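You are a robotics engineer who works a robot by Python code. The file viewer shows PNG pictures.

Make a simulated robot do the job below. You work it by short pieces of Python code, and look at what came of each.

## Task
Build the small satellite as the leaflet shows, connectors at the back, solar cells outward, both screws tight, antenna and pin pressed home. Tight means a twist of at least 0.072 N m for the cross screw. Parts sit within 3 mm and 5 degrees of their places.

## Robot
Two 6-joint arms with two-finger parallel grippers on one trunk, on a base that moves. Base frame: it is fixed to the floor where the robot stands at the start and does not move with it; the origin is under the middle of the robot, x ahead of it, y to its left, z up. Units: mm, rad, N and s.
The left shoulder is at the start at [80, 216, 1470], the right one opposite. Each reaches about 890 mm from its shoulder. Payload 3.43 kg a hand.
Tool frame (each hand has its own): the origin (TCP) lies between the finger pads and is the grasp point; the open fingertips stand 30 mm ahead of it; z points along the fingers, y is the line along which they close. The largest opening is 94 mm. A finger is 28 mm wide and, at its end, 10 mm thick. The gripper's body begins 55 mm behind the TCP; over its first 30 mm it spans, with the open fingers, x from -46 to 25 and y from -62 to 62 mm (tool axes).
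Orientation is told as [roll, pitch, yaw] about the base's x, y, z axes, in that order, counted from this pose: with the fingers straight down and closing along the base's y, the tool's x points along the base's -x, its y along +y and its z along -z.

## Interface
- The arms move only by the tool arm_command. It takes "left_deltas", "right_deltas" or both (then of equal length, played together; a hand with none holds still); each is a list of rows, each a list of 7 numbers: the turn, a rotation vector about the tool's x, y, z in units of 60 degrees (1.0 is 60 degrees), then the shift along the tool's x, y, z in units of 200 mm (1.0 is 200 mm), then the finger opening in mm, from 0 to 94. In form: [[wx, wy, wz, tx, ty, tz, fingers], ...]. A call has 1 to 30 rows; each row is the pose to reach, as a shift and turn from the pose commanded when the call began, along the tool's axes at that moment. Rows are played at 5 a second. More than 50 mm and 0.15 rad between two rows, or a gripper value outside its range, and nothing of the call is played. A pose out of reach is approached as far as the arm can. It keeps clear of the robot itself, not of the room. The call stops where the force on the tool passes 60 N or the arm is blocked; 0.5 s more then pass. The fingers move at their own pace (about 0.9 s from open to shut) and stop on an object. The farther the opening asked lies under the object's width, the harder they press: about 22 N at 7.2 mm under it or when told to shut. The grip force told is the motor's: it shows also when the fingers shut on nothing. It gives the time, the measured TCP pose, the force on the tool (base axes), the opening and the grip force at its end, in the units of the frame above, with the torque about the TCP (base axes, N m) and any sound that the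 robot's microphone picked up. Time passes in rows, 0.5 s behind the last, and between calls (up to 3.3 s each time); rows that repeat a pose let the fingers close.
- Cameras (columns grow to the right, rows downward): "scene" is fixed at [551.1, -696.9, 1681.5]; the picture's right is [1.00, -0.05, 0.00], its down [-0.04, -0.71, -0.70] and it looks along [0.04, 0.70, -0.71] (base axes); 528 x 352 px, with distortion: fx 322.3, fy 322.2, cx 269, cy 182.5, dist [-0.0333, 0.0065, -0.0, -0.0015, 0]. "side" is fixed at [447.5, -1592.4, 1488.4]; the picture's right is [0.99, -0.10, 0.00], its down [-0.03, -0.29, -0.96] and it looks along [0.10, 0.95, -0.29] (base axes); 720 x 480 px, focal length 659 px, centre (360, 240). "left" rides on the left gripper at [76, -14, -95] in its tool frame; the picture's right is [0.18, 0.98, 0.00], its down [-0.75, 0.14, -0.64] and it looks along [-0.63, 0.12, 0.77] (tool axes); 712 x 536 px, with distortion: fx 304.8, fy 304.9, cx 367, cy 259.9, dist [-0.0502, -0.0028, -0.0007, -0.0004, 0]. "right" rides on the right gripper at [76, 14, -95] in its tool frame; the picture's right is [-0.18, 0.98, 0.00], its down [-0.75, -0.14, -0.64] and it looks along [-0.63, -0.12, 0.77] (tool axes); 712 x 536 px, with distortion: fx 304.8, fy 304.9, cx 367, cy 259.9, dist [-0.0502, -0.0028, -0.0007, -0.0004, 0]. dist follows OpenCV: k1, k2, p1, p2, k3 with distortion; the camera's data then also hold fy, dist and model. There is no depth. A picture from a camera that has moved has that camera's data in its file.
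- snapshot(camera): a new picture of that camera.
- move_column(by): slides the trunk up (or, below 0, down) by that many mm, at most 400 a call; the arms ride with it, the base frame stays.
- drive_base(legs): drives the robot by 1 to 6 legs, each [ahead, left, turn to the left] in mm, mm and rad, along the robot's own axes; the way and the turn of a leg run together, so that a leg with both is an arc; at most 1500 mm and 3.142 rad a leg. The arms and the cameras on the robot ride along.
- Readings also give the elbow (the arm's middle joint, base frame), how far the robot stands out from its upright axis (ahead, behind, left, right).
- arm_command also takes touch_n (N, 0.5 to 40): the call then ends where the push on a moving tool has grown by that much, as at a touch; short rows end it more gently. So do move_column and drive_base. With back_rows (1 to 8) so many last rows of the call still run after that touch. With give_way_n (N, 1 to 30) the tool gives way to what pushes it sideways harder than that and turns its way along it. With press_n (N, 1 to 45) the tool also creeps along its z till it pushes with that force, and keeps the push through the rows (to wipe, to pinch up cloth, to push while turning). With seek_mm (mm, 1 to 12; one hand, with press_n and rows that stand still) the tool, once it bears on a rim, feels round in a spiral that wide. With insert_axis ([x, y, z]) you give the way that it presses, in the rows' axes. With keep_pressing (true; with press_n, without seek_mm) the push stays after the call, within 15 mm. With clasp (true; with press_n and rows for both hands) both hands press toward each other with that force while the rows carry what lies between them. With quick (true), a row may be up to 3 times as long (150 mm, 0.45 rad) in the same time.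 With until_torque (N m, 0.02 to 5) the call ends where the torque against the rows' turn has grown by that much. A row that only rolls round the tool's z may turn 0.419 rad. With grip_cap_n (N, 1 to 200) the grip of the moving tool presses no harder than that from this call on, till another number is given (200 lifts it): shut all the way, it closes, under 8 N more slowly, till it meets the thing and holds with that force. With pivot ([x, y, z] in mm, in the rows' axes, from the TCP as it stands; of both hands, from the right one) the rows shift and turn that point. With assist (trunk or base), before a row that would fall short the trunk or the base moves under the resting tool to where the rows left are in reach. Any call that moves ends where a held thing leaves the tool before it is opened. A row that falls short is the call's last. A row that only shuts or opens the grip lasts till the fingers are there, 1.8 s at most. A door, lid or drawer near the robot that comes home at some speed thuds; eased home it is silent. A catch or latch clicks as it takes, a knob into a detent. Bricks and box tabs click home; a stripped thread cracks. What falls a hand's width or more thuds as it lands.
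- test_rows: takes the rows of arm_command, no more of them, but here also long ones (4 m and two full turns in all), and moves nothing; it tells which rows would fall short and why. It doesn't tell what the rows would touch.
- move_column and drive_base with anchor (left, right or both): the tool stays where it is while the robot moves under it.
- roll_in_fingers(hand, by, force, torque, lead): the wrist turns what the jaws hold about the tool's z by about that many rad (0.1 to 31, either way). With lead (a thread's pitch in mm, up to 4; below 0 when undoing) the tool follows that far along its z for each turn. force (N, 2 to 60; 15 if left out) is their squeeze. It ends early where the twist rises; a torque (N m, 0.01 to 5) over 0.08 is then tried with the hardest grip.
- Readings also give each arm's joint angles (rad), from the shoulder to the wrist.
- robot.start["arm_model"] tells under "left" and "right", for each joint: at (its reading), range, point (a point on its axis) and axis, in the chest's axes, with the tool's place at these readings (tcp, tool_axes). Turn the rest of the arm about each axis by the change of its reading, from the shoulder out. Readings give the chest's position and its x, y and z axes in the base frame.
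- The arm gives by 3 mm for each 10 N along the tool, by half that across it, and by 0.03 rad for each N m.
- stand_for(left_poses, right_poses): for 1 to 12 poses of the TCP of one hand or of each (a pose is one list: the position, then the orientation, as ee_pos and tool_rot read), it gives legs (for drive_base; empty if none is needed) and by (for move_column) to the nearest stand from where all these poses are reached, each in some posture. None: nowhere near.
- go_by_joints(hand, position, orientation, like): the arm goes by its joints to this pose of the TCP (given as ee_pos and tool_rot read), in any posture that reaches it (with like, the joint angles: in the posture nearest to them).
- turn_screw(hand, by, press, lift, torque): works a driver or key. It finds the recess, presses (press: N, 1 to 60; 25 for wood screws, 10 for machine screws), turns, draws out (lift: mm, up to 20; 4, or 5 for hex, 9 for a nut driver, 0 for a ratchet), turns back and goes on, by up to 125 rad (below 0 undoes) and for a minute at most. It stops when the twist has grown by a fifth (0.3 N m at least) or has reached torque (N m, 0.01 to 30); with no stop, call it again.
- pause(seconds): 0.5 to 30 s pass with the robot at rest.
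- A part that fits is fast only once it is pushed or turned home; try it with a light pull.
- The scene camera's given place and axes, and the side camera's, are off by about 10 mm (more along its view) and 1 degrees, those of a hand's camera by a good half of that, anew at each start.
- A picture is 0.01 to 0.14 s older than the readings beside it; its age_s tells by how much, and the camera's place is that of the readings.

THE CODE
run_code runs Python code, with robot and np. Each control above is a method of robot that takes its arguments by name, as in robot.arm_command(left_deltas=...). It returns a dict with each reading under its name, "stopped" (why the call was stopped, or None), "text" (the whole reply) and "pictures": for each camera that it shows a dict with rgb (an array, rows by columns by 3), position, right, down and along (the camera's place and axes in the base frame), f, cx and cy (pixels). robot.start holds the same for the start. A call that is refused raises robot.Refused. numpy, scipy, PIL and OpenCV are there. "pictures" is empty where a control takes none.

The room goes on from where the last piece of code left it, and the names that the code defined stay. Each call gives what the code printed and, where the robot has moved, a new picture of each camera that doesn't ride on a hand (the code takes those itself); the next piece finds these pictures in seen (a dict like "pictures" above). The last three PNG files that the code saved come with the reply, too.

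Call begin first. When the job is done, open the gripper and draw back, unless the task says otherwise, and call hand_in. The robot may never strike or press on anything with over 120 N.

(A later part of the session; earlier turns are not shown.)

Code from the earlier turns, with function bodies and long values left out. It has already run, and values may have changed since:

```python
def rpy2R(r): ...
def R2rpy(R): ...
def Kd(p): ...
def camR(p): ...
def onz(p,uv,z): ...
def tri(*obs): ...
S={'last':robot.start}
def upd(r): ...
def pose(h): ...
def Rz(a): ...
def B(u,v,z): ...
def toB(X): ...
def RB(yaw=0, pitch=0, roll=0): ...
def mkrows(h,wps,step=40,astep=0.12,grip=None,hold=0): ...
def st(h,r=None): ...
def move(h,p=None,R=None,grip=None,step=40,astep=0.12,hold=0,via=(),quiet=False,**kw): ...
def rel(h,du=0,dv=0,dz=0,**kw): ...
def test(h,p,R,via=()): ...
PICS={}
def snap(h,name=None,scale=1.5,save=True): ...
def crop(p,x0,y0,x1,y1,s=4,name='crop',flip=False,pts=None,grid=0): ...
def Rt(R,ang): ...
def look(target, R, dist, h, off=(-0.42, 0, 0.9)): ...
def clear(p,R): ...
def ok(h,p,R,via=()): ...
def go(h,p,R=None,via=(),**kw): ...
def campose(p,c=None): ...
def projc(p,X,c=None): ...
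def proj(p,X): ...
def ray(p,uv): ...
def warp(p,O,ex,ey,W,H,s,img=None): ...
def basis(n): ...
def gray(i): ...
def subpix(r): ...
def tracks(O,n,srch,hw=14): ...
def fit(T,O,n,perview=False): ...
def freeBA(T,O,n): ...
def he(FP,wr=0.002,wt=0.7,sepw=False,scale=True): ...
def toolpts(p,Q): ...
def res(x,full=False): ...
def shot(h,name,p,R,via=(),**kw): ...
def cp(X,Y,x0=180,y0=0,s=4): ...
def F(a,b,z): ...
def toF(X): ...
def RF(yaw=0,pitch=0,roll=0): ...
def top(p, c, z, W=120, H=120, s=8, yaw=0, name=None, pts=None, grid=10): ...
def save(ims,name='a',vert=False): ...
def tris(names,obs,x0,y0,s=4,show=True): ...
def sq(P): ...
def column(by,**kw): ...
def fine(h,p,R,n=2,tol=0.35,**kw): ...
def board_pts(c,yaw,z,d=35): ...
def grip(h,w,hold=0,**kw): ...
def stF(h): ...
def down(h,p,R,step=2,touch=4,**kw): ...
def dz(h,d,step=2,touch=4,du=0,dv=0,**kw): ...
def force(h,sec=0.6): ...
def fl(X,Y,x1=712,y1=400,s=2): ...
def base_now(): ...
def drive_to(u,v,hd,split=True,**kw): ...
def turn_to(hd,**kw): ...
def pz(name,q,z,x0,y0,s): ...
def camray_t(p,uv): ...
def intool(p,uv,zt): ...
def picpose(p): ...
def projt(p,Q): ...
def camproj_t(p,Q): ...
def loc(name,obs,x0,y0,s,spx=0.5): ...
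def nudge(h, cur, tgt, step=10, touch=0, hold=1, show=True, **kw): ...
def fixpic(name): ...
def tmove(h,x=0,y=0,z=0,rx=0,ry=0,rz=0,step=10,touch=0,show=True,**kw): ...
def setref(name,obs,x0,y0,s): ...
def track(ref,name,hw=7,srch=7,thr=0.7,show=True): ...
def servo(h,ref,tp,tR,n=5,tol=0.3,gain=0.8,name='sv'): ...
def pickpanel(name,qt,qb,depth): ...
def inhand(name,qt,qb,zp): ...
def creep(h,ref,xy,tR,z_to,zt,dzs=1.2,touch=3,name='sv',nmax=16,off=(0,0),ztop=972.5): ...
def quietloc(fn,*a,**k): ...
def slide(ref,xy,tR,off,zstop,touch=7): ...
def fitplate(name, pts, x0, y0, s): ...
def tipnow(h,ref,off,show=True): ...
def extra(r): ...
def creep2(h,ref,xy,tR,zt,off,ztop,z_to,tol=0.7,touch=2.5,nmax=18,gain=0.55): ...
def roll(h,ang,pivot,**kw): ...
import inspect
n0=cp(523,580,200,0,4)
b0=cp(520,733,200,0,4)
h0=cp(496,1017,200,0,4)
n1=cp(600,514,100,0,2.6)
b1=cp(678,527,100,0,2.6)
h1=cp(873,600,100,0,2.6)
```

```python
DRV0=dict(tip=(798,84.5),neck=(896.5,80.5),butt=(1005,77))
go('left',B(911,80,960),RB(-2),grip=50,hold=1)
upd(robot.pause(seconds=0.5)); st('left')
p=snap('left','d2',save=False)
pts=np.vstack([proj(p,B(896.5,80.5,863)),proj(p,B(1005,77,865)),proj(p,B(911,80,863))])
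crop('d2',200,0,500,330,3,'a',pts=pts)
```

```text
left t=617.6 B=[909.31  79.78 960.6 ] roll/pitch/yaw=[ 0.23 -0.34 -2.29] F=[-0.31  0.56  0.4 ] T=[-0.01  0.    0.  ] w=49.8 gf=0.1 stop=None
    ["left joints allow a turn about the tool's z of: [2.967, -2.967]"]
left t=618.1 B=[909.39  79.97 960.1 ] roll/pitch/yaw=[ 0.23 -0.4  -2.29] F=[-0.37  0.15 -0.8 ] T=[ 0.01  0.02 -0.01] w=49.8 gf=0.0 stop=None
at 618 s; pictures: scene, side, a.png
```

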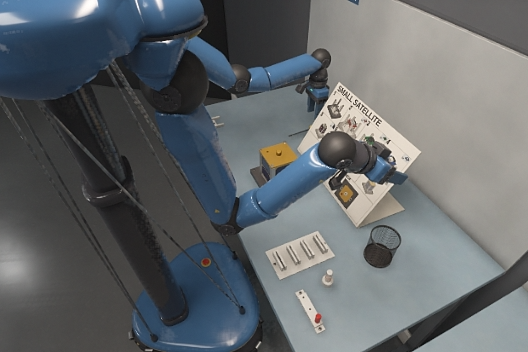

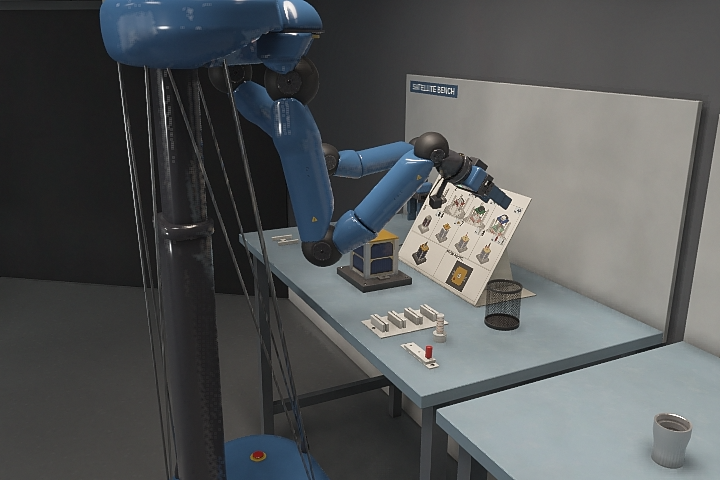

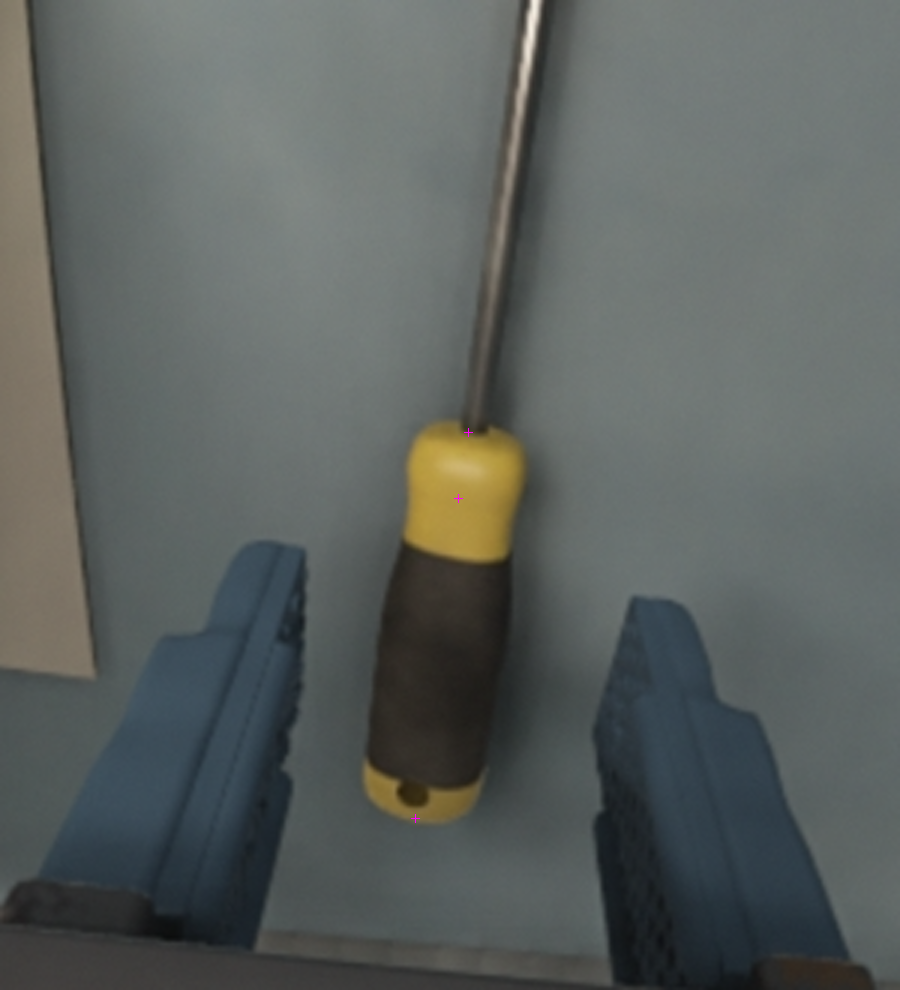

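```python
print({k:v for k,v in S['last'].items() if 'elbow' in k}, toB(S['last']['right_elbow']) if 'right_elbow' in S['last'] else '')
go('left',B(911.5,81.5,915),RB(-2),step=25)
move('left',B(911.5,81.5,884),RB(-2),step=8,touch_n=5)
p=snap('left','d3',save=False)
crop('d3',200,100,540,400,3,'a')
print({k:toB(v) for k,v in S['last'].items() if 'elbow' in k})
```

```text
{'left_elbow': [509.6, 309.2, 1152.6], 'right_elbow': [489.8, -183.2, 1051.1]} [ 383.37 -355.66 1051.1 ]
left t=619.0 B=[912.62  82.31 915.3 ] roll/pitch/yaw=[ 0.11  0.06 -1.95] F=[-0.04 -0.09  0.5 ] T=[-0.03  0.    0.  ] w=49.8 gf=0.0 stop=None
    ["left joints allow a turn about the tool's z of: [2.967, -2.967]"]
left t=620.7 B=[912.67  79.8  883.5 ] roll/pitch/yaw=[ 0.11  0.06 -1.95] F=[ 0.46 -0.19  0.9 ] T=[ 0.01 -0.03  0.04] w=49.8 gf=0.1 stop=None
    ["left joints allow a turn about the tool's z of: [2.967, -2.967]"]
{'left_elbow': array([ 600.08,   93.69, 1162.9 ]), 'right_elbow': array([ 383.37, -355.66, 1051.1 ])}
at 621 s; pictures: scene, side, a.png
```

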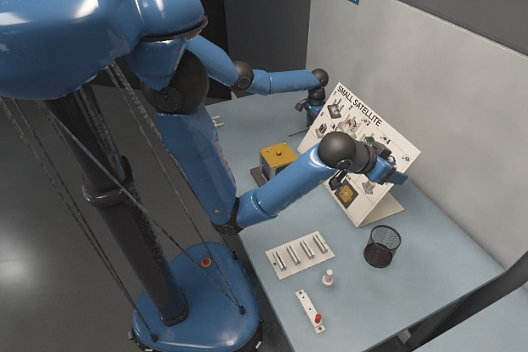

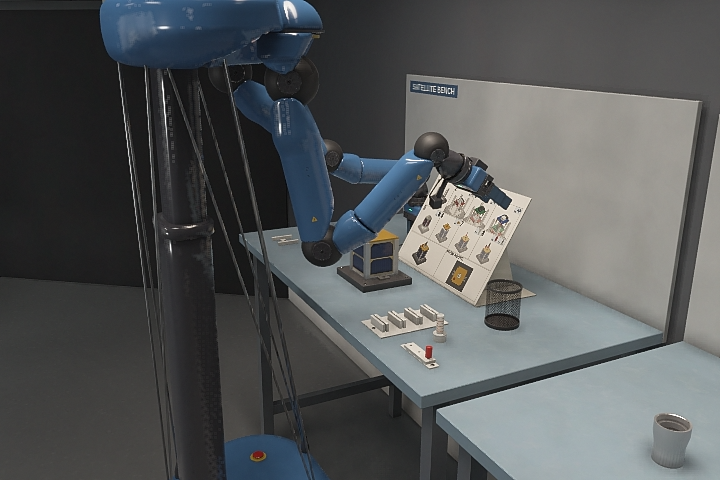

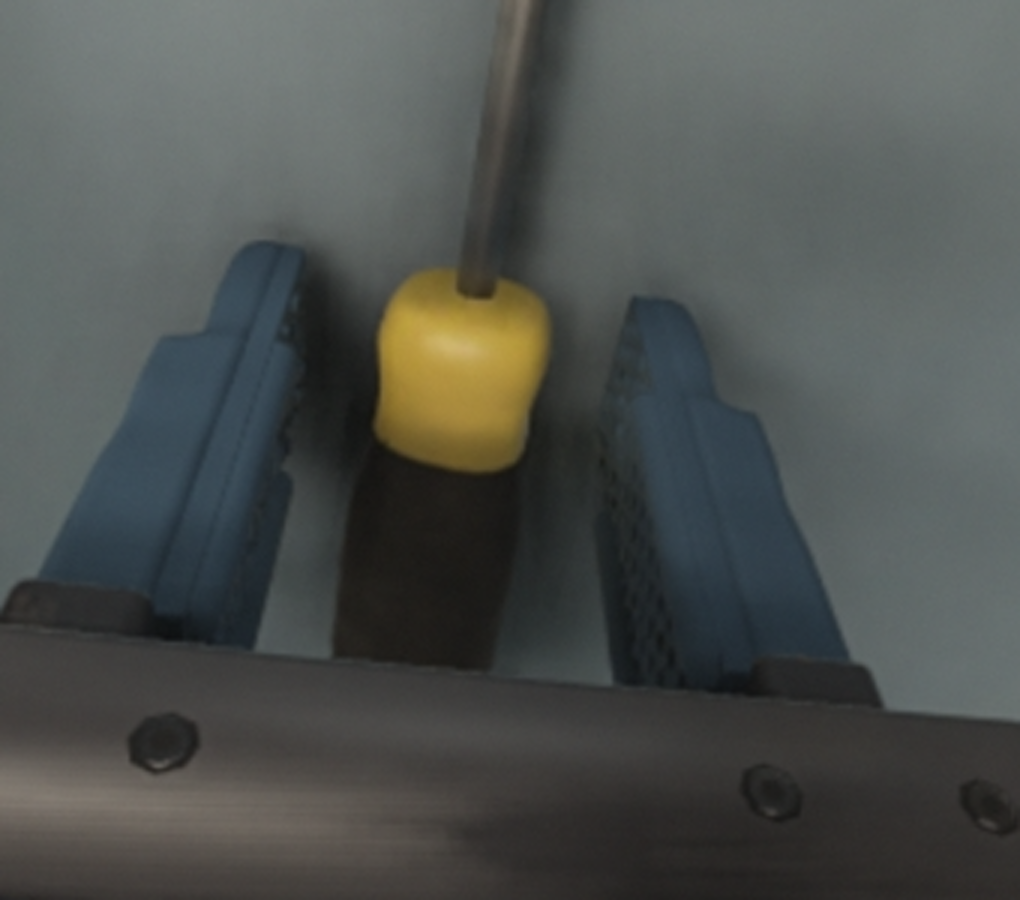

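```python
GRAB=pose('left')
grip('left',0,hold=1)
p=snap('left','d4',save=False)
dz('left',25,step=5,touch=0)
force('left')
p=snap('left','d5',save=False)
crop('d4',200,0,540,400,2.5,'a');crop('d5',200,0,540,400,2.5,'b')
```

```text
left t=621.7 B=[912.49  80.42 883.4 ] roll/pitch/yaw=[ 0.11  0.06 -1.95] F=[ 0.09 -0.58  0.5 ] T=[ 0.03 -0.   -0.03] w=26.8 gf=22.1 stop=None
   frame: [268.6  216.23 908.4 ] rpy=[ 0.11  0.06 -0.7 ] F=[ 0.38  0.92 -0.7 ] T=[-0.03 -0.02 -0.01] w=26.8 
   frame: [268.46 215.86 909.9 ] rpy=[ 0.11  0.06 -0.7 ] F=[0.6 0.4 0.2] T=[ 0.    0.   -0.03] w=26.8
at 624 s; pictures: scene, side, a.png, b.png
```

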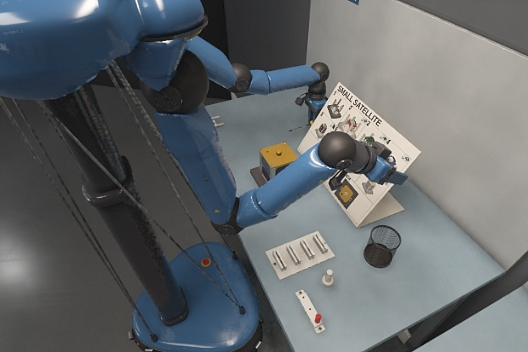

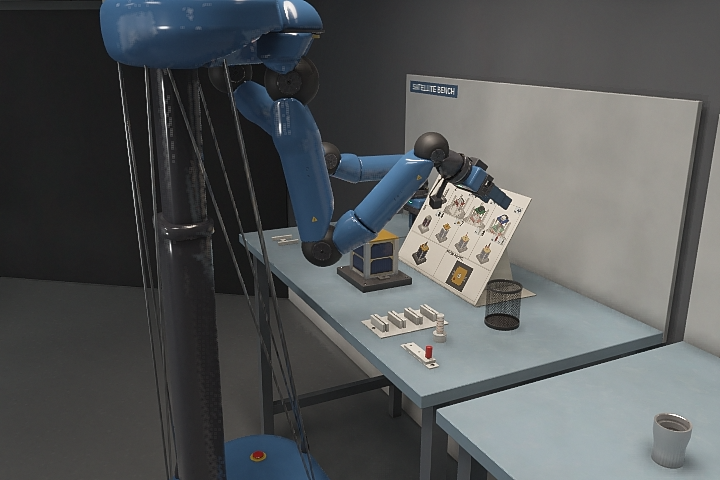

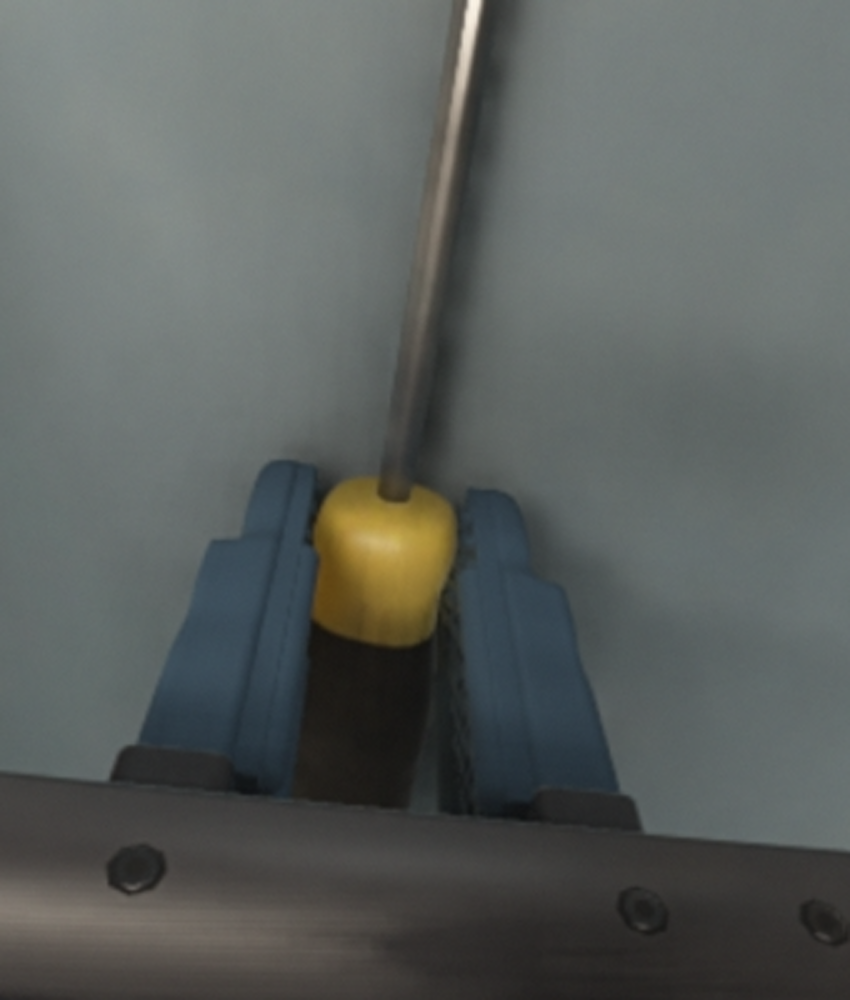

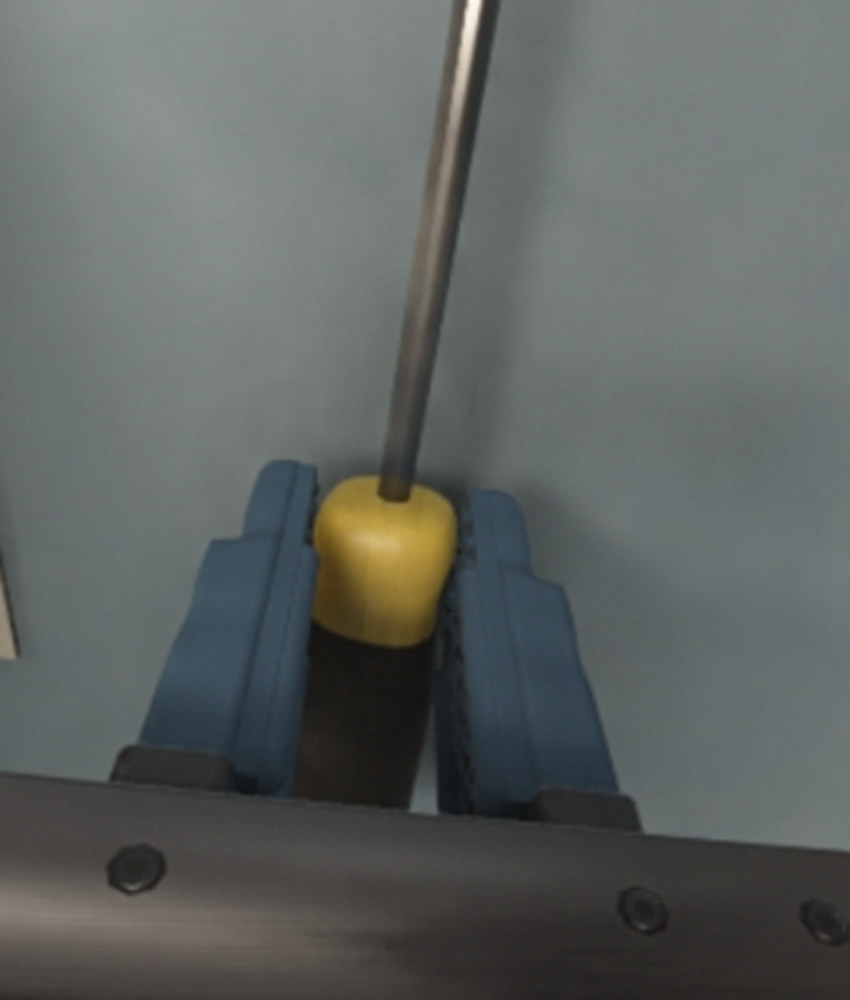

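```python
dz('left',40,step=15,touch=0)
column(95)
drive_to(35,-112,0)
print(ok('left',B(600,45,1035),RB(-45,90),via=[(B(640,80,1060),RB(-20,45))]))
print({k:toB(v) for k,v in S['last'].items() if 'elbow' in k})
p=snap('left','d6',save=False); crop('d6',100,0,640,400,2,'a')
```

```text
frame: [268.27 214.54 948.6 ] rpy=[ 0.11  0.06 -0.7 ] F=[ 0.35  0.07 -0.9 ] T=[0.   0.03 0.  ] w=26.8 
chest [274.6, -8.2, 1502.3] None
base [  32.3 -110.5   -0.1] None
left t=628.6 B=[ 694.3    79.07 1045.5 ] roll/pitch/yaw=[-0.17  0.17 -1.89] F=[-1.34 -0.1  -0.2 ] T=[ 0.02 -0.02 -0.01] w=26.8 gf=22.7 stop=None
right t=628.6 B=[ 539.88 -467.03 1242.2 ] roll/pitch/yaw=[ 0.29 55.   -0.57] F=[0.11 0.28 0.  ] T=[ 0.02 -0.03 -0.01] w=59.9 gf=0.0 stop=None
(True, 'every row is in reach')
{'left_elbow': array([ 375.11,   92.97, 1249.2 ]), 'right_elbow': array([ 167.81, -355.06, 1142.  ])}
at 629 s; pictures: scene, side, a.png
```

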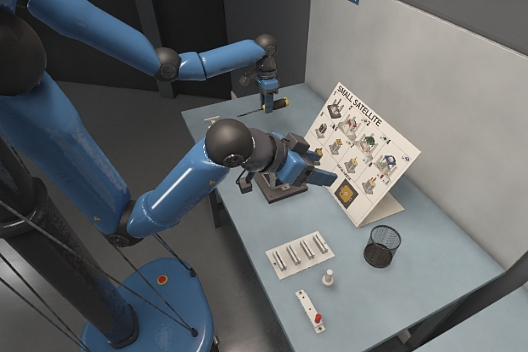

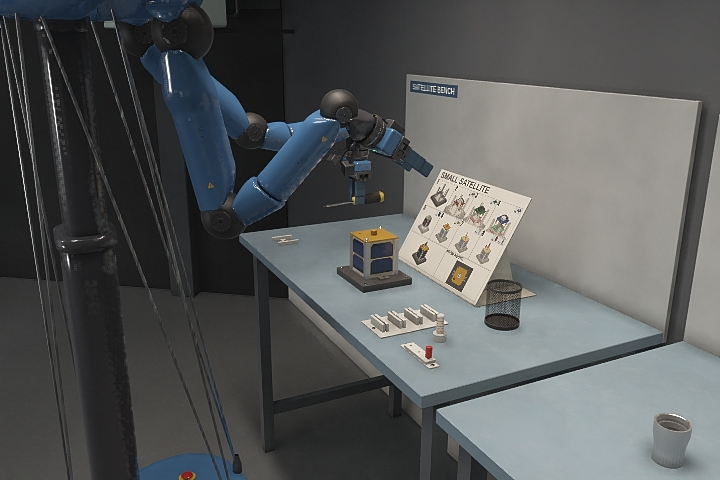

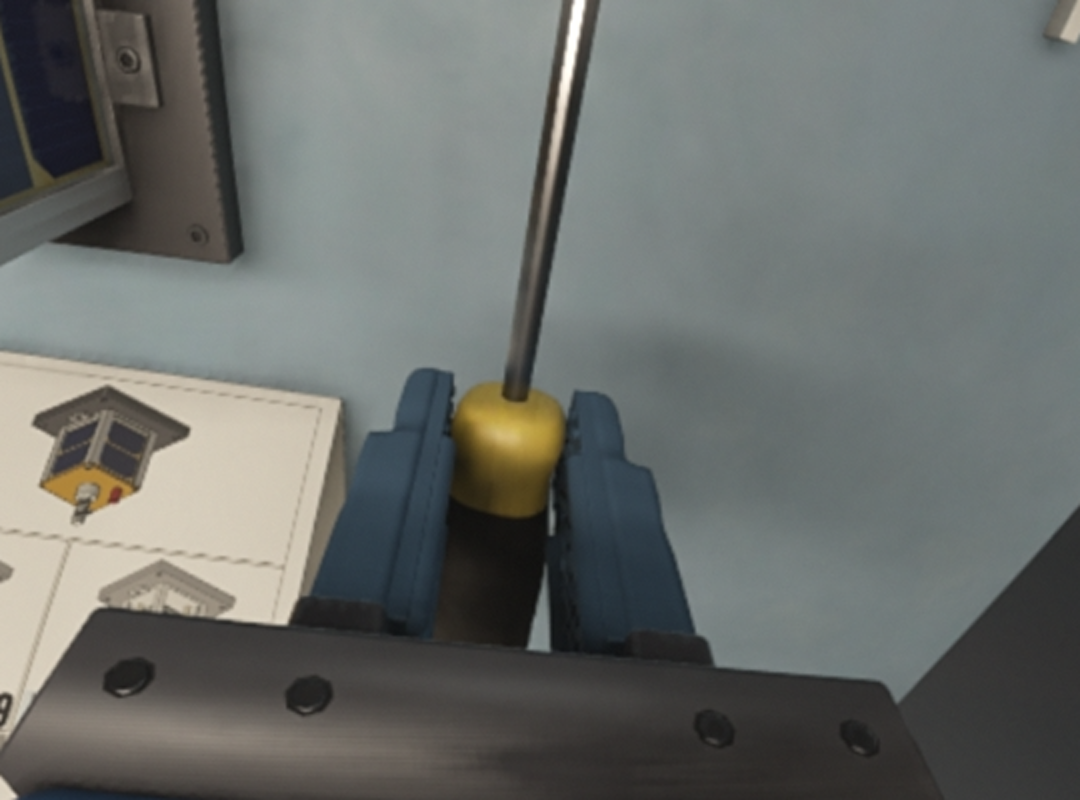

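```python
go('left',B(590,60,1035),RB(-45,90),via=[(B(640,80,1060),RB(-20,45))],step=25,astep=0.08,hold=1)
print({k:toB(v) for k,v in S['last'].items() if 'elbow' in k})
p=snap('left','d7',save=False); crop('d7',100,0,640,400,2,'a')
pl,Rl=pose('left'); ax=toB(pl+Rl@[0,0,20]); print('axis',ax)
for z in (1190,1170,1150):
    print(z,ok('right',B(ax[0]-40,ax[1]-60,z),RB(45),via=[(B(600,-300,1200),RB(20,25))]))
```

```text
left t=634.4 B=[ 591.91   58.56 1033.  ] roll/pitch/yaw=[135.1   89.73 179.92] F=[ 0.17  0.69 -1.  ] T=[0.01 0.01 0.  ] w=26.8 gf=21.8 stop=None
    ["left joints allow a turn about the tool's z of: [1.047, -4.712]"]
{'left_elbow': array([ 158.28,  119.39, 1140.5 ]), 'right_elbow': array([ 167.81, -355.06, 1142.  ])}
axis [ 606.06   44.42 1033.07]
1190 (False, 'right hand would fall short: row 4, 5, 6 (row 4: joint 5 at its end (1 is at the shoulder); short by 59.0 mm and 0.14 rad; no clear posture reaches the last pose from here; it does with the base 0.0 mm ahead and -100.0 to the left; it does with the tool turned by [0.244, -0.105, 0.0] rad about the base axes; with assist the robot looks for a place from which the rows are in reach)')
1170 (False, 'right hand would fall short: row 4, 5, 6 (row 4: joint 5 at its end (1 is at the shoulder); short by 58.0 mm and 0.122 rad; no clear posture reaches the last pose from here; it does with the base 0.0 mm ahead and -100.0 to the left; it does with the tool turned by [0.244, 0.105, 0.0] rad about the base axes; with assist the robot looks for a place from which the rows are in reach)')
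1150 (False, 'right hand would fall short: row 4, 5, 6 (row 4: joint 5 at its end (1 is at the shoulder); short by 47.0 mm and 0.105 rad; no clear posture reaches the last pose from here; it does with the base -71.0 mm ahead and 71.0 to the left; it does with the tool turned by [0.244, 0.105, 0.0] rad about the base axes; with assist the robot looks for a place from which the rows are in reach)')
at 634 s; pictures: scene, side, a.png
```

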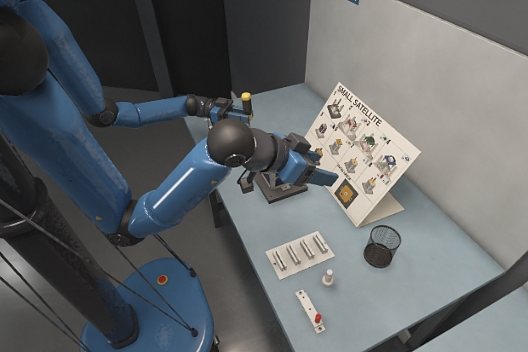

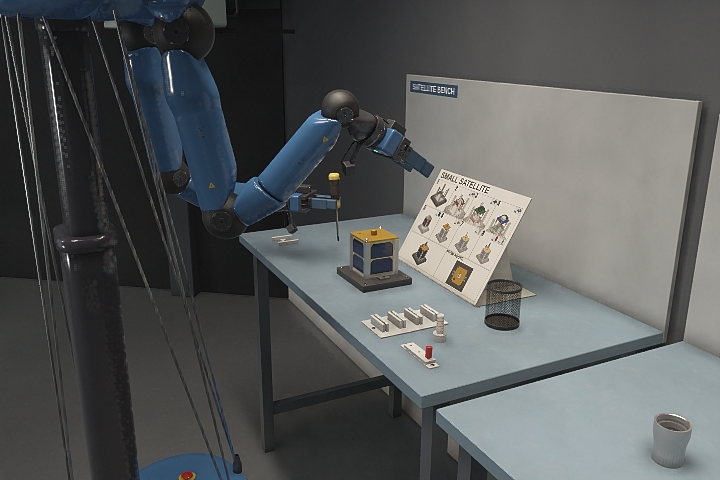

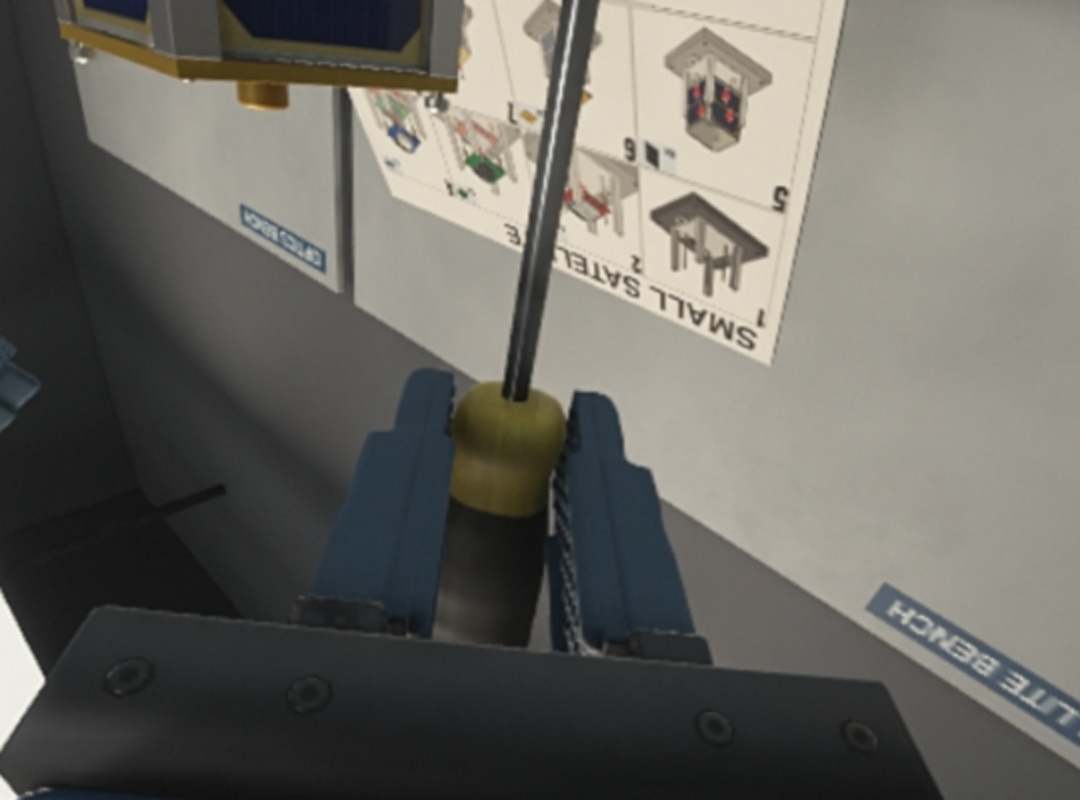

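```python
for z in (1190,1175,1160):
    o,t=ok('right',B(ax[0],ax[1],z),RB(45),via=[(B(640,-300,1220),RB(20,35)),(B(630,-60,1200),RB(40,15))]); print(z,o,t[:150])
print(toB(S['last']['chest position']))
```

```text
1190 True every row is in reach
1175 True every row is in reach
1160 True every row is in reach
[  33.32 -110.68 1503.4 ]
at 634 s; pictures: scene, side
```

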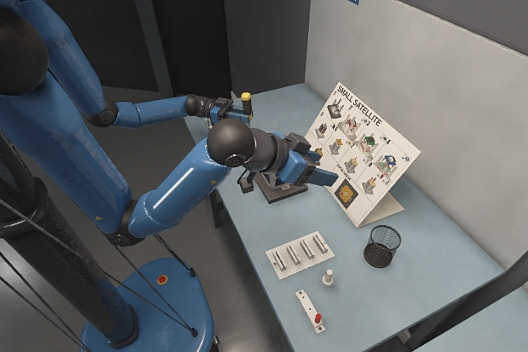

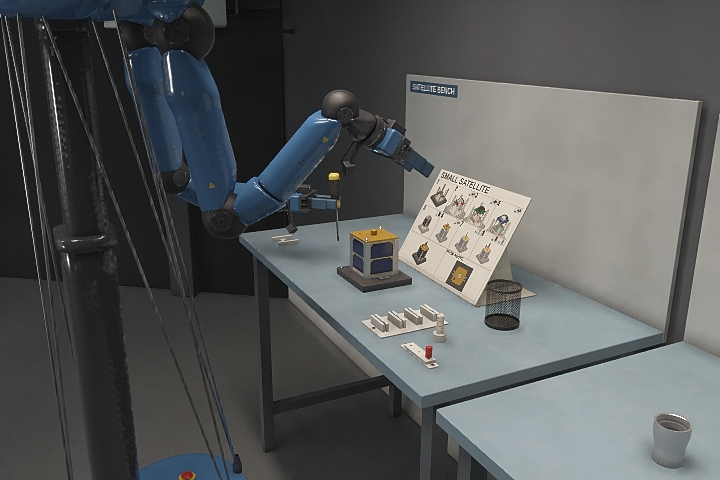

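```python
shot('right','h0',B(640,-50,1200),RB(0,15),via=[(B(640,-300,1220),RB(0,35))],grip=56)
shot('right','h1',B(ax[0],ax[1],1182),RB(45),via=[(B(625,0,1195),RB(25,6))])
st('left')
pl,Rl=pose('left')
P=np.array([pl+Rl@[-93,0,20],pl+Rl@[15,0,20],pl+Rl@[114,0,20]])
crop('h0',300,0,712,400,2.5,'a',pts=np.vstack([proj(PICS['h0'],x) for x in P]))
crop('h1',180,0,540,400,2.5,'b',pts=np.vstack([proj(PICS['h1'],x) for x in P]))
```

```text
right t=638.0 B=[ 643.12  -50.17 1199.7 ] roll/pitch/yaw=[ 0.11 15.18 -0.11] F=[ 0.52  0.22 -0.8 ] T=[ 0.02 -0.02  0.02] w=56.0 gf=0.1 stop=None
right t=640.6 B=[ 603.66   44.   1182.2 ] roll/pitch/yaw=[-0.4  -0.23 44.81] F=[0.17 0.15 0.2 ] T=[-0.01 -0.02  0.  ] w=56.0 gf=0.1 stop=None
left t=640.6 B=[ 592.01   59.06 1033.7 ] roll/pitch/yaw=[144.5   89.9  170.41] F=[-0.52  0.32 -1.5 ] T=[-0.01 -0.02 -0.04] w=26.8 gf=22.0 stop=None
at 641 s; pictures: scene, side, a.png, b.png
```

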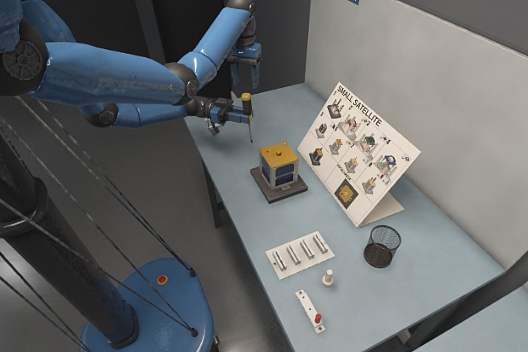

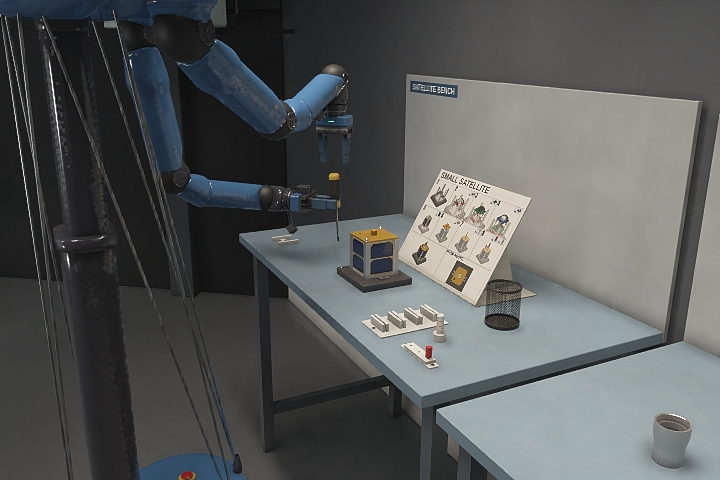

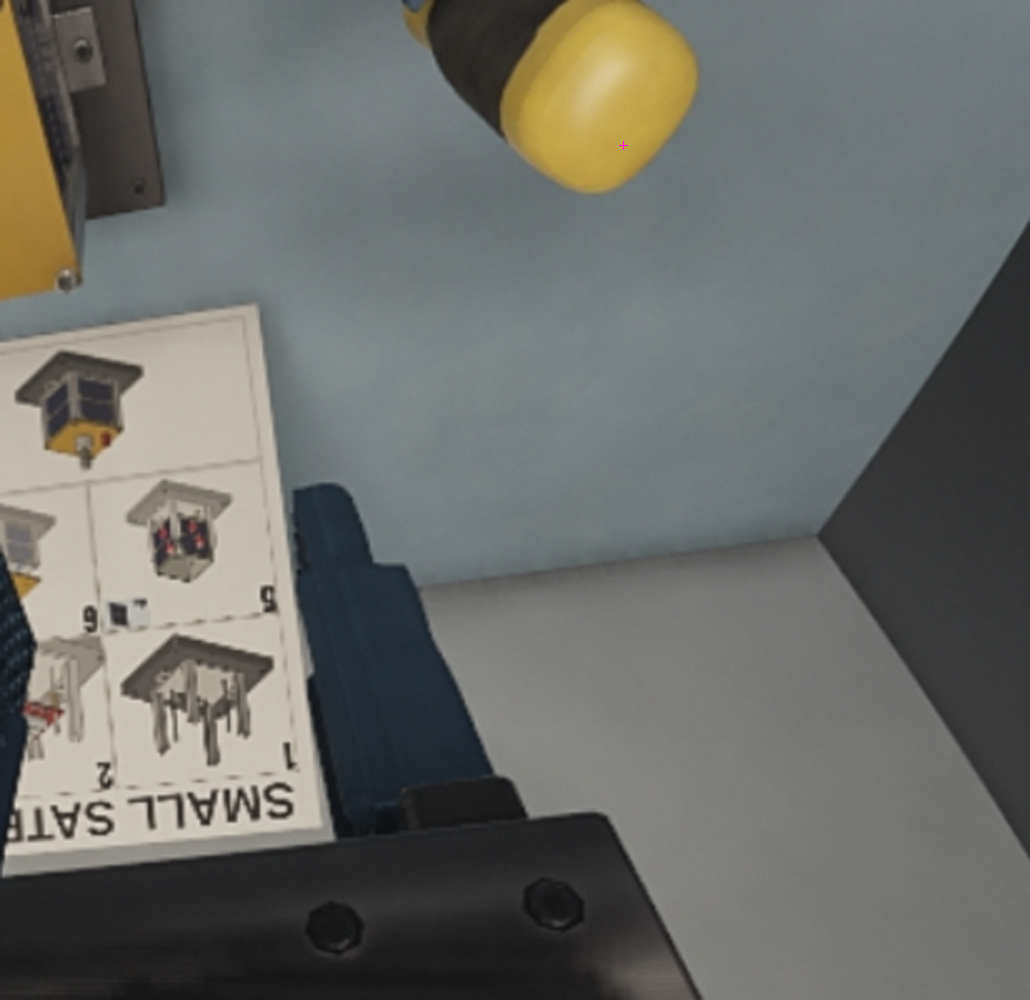

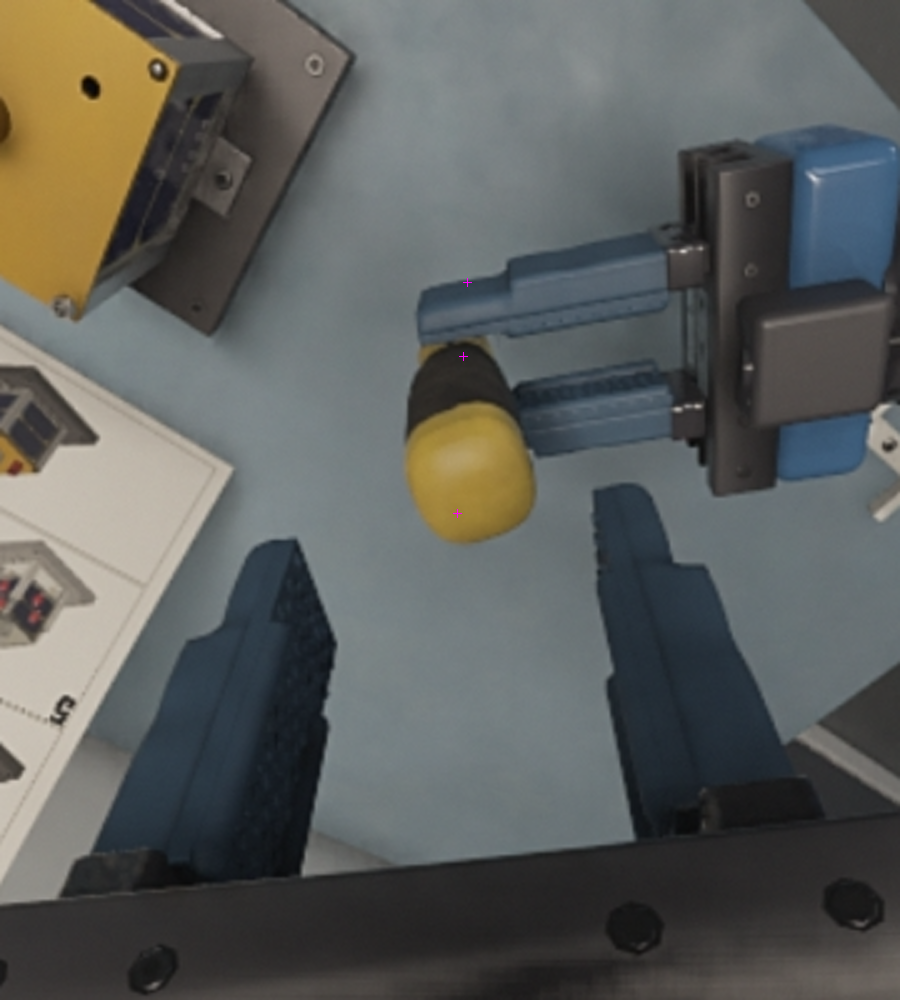

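```python
tris(['h0','h1'],{},0,0)
X,e=tri((PICS['h0'],cp(612,105,300,0,2.5)),(PICS['h1'],cp(473,485,180,0,2.5))); print(toB(X),e, 'in left tool',(X-pl)@Rl)
snap('left','d8',save=False)
for q,z in [((516,398),20),((580,0),20),((580,0),24)]:
    print(q,z,intool('d7',cp(*q,100,0,2),z))
crop('d8',100,0,640,400,2,'a')
PICS['side']=seen['side']; crop('side',270,110,400,260,7,'b')
```

```text
[ 604.08   47.77 1113.57] [0.3, 0.3] in left tool [-79.84   0.67  16.64]
(516, 398) 20 [14.57  0.11 20.  ]
(580, 0) 20 [83.   -0.64 20.  ]
(580, 0) 24 [83.14 -0.37 24.  ]
at 641 s; pictures: a.png, b.png
```

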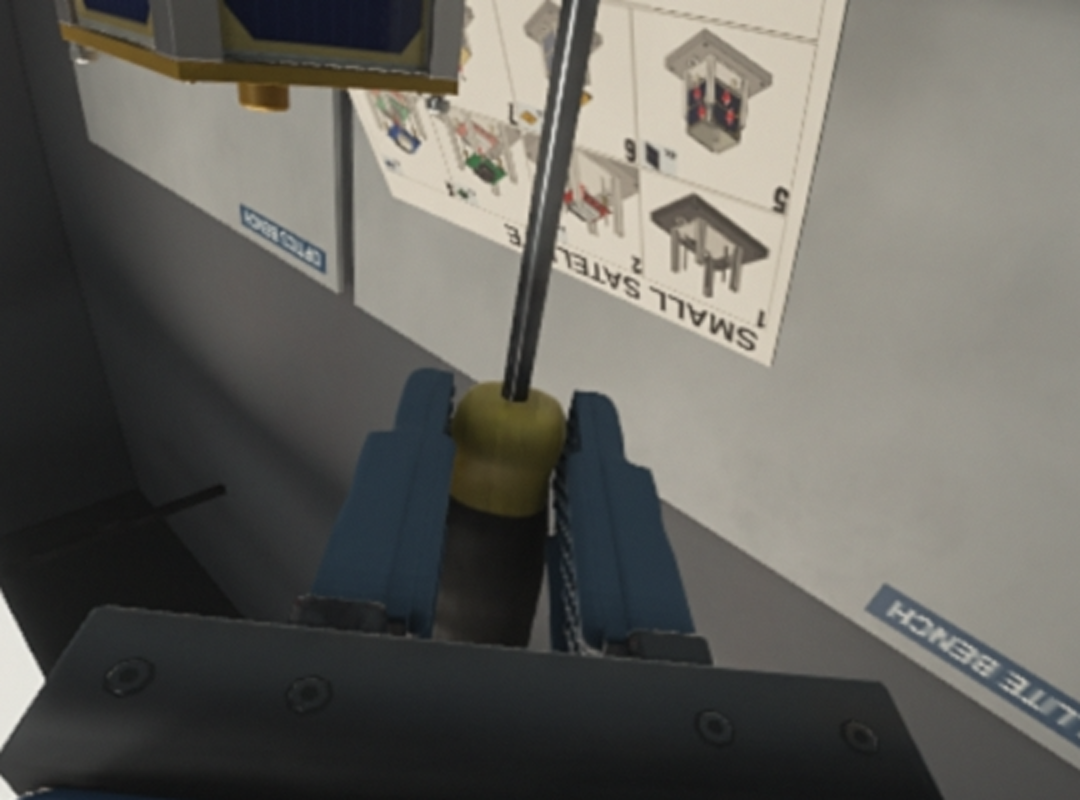

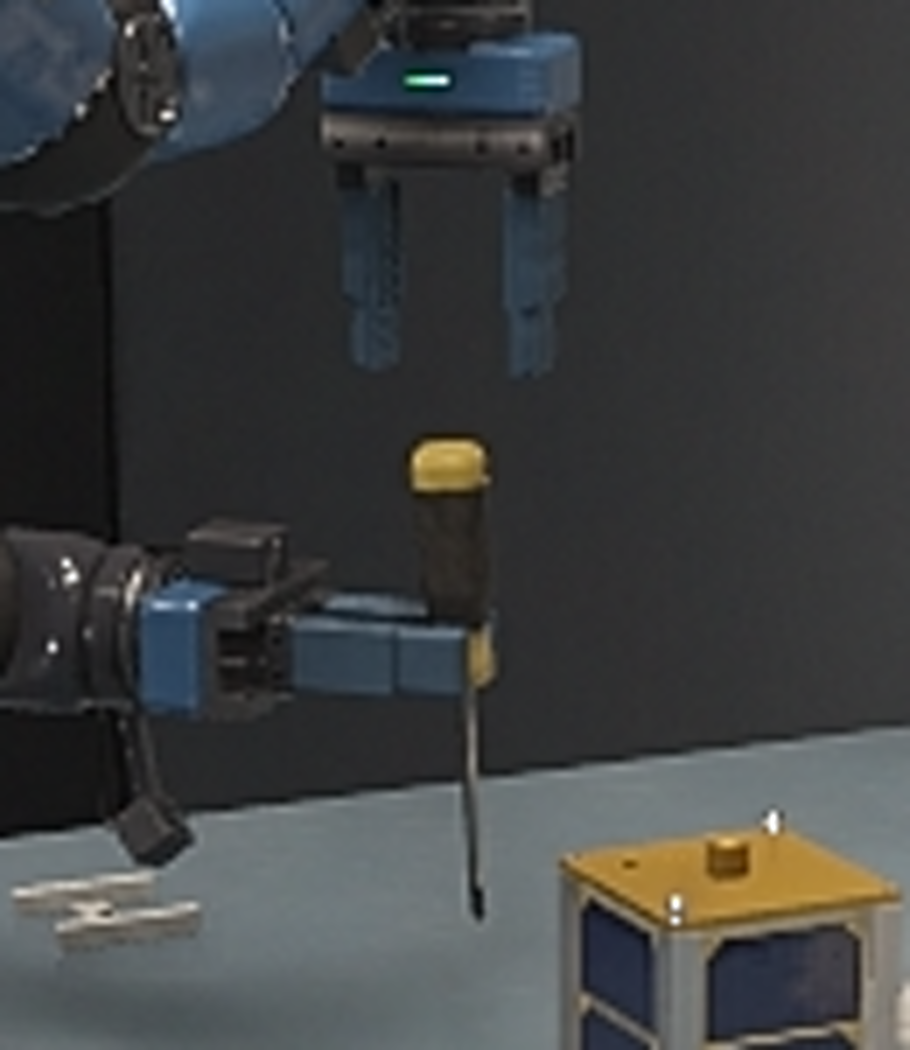

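```python
Rn=RB(-45,87.4); c=pl+Rl@[0,0,19.7]
go('left',c-Rn@[0,0,19.7],Rn,hold=1)
pl,Rl=pose('left'); ax=toB(pl+Rl@[-50,0.4,17.5]); print('axis',ax, 'dir',toB(Rl@[1,-0.007,0.045]))
move('right',B(ax[0],ax[1],1150),RB(45),step=15,grip=50)
move('right',B(ax[0],ax[1],1110),RB(45),step=8,touch_n=4)
snap('right','h2',save=False); snap('left','d9',save=False)
pr,Rr=pose('right')
crop('h2',180,50,540,400,2.8,'a',pts=np.vstack([proj(PICS['h2'],pr+Rr@[0,0,z]) for z in (-9,30,91,191)]))
```

```text
left t=641.1 B=[ 589.33   60.16 1035.2 ] roll/pitch/yaw=[ -1.95  87.26 -43.2 ] F=[-0.6 -0.4 -1.2] T=[0.04 0.04 0.05] w=26.8 gf=22.1 stop=None
    ["left joints allow a turn about the tool's z of: [1.222, -4.712]"]
axis [ 603.68   46.42 1084.31] dir [-0.01 -0.   -1.  ]
right t=642.2 B=[ 604.39   46.83 1150.2 ] roll/pitch/yaw=[ 0.17  0.11 45.09] F=[-0.15  0.17 -0.6 ] T=[ 0.01 -0.01  0.02] w=49.6 gf=0.1 stop=None
    ["right joints allow a turn about the tool's z of: [3.142, -2.793]"]
right t=644.3 B=[ 603.19   45.49 1109.  ] roll/pitch/yaw=[ 0.17  0.11 45.09] F=[0.49 0.66 0.3 ] T=[ 0.    0.   -0.03] w=49.6 gf=0.1 stop=None
    ["right joints allow a turn about the tool's z of: [3.142, -2.793]"]
at 644 s; pictures: scene, side, a.png
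```

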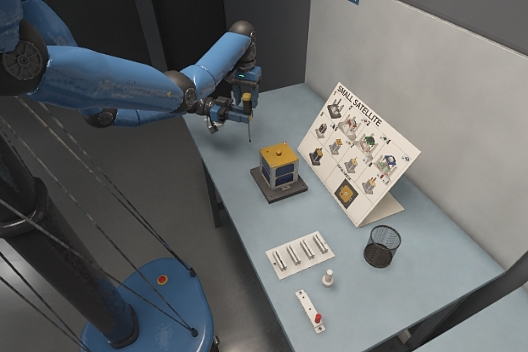

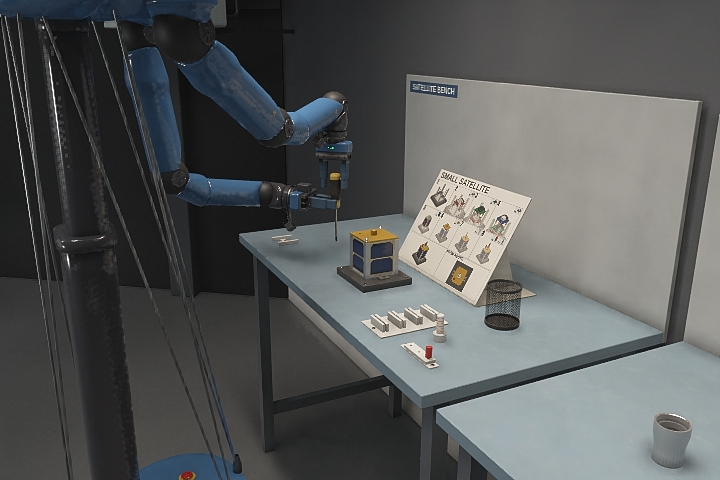

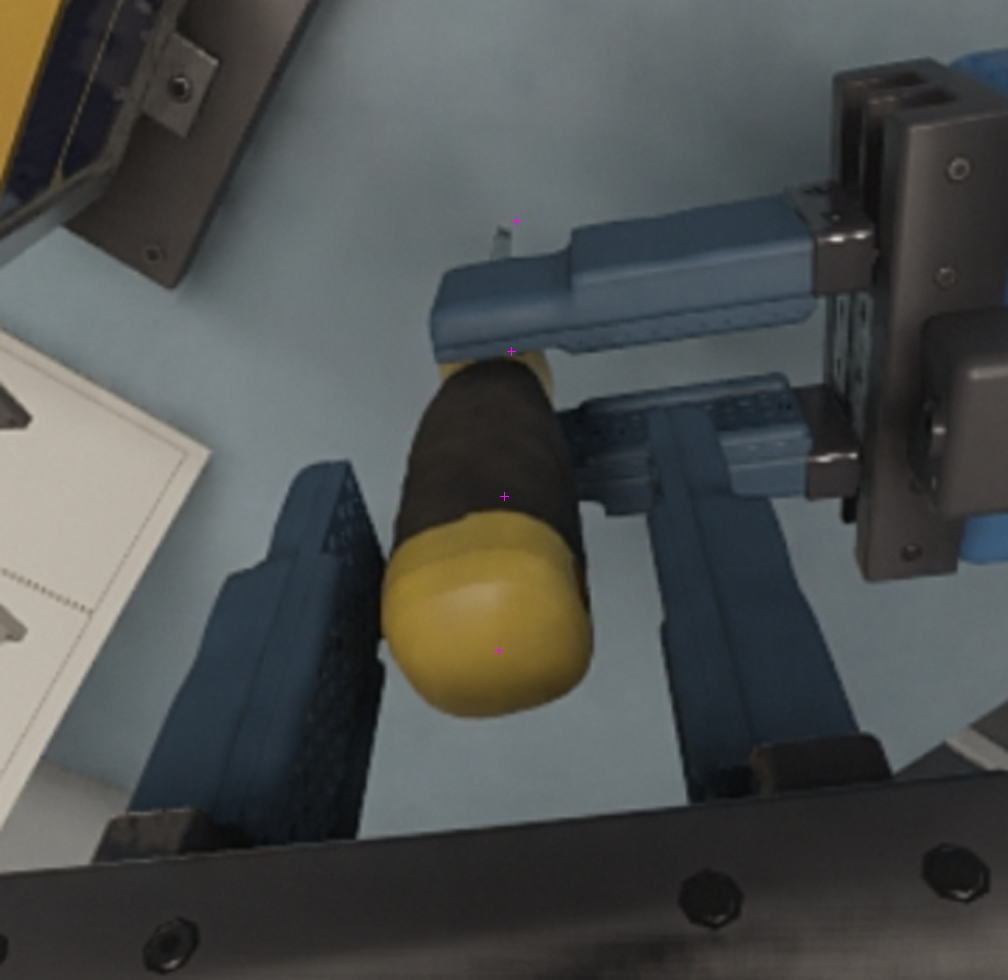

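```python
tmove('right',y=-1.5,z=22,step=5,touch=4)
st('right'); st('left')
snap('right','h3',save=False); snap('left','d9',save=False)
pr,Rr=pose('right'); pl,Rl=pose('left')
print('right tcp in left tool',(pr-pl)@Rl)
crop('h3',180,50,540,400,2.8,'a',pts=np.vstack([proj(PICS['h3'],pr+Rr@[0,0,z]) for z in (-33,0,30,67,167)]))
crop('d9',200,100,540,400,3,'b')
```

```text
frame: [ -36.66  174.83 1087.4 ] rpy=[ 0.17  0.11 46.34] F=[ 0.01  0.54 -0.2 ] T=[-0.01  0.01 -0.01] w=49.6 
right t=645.6 B=[ 605.16   46.08 1087.4 ] roll/pitch/yaw=[ 0.17  0.11 45.09] F=[ 0.01  0.54 -0.2 ] T=[-0.01  0.01 -0.01] w=49.6 gf=0.1 stop=None
left t=645.6 B=[ 589.59   60.27 1035.1 ] roll/pitch/yaw=[ -1.55  87.2  -43.54] F=[ 0.17  0.15 -0.5 ] T=[-0.01 -0.01  0.  ] w=26.8 gf=21.8 stop=None
right tcp in left tool [-53.27   0.95  18.47]
at 646 s; pictures: scene, side, a.png, b.png
```

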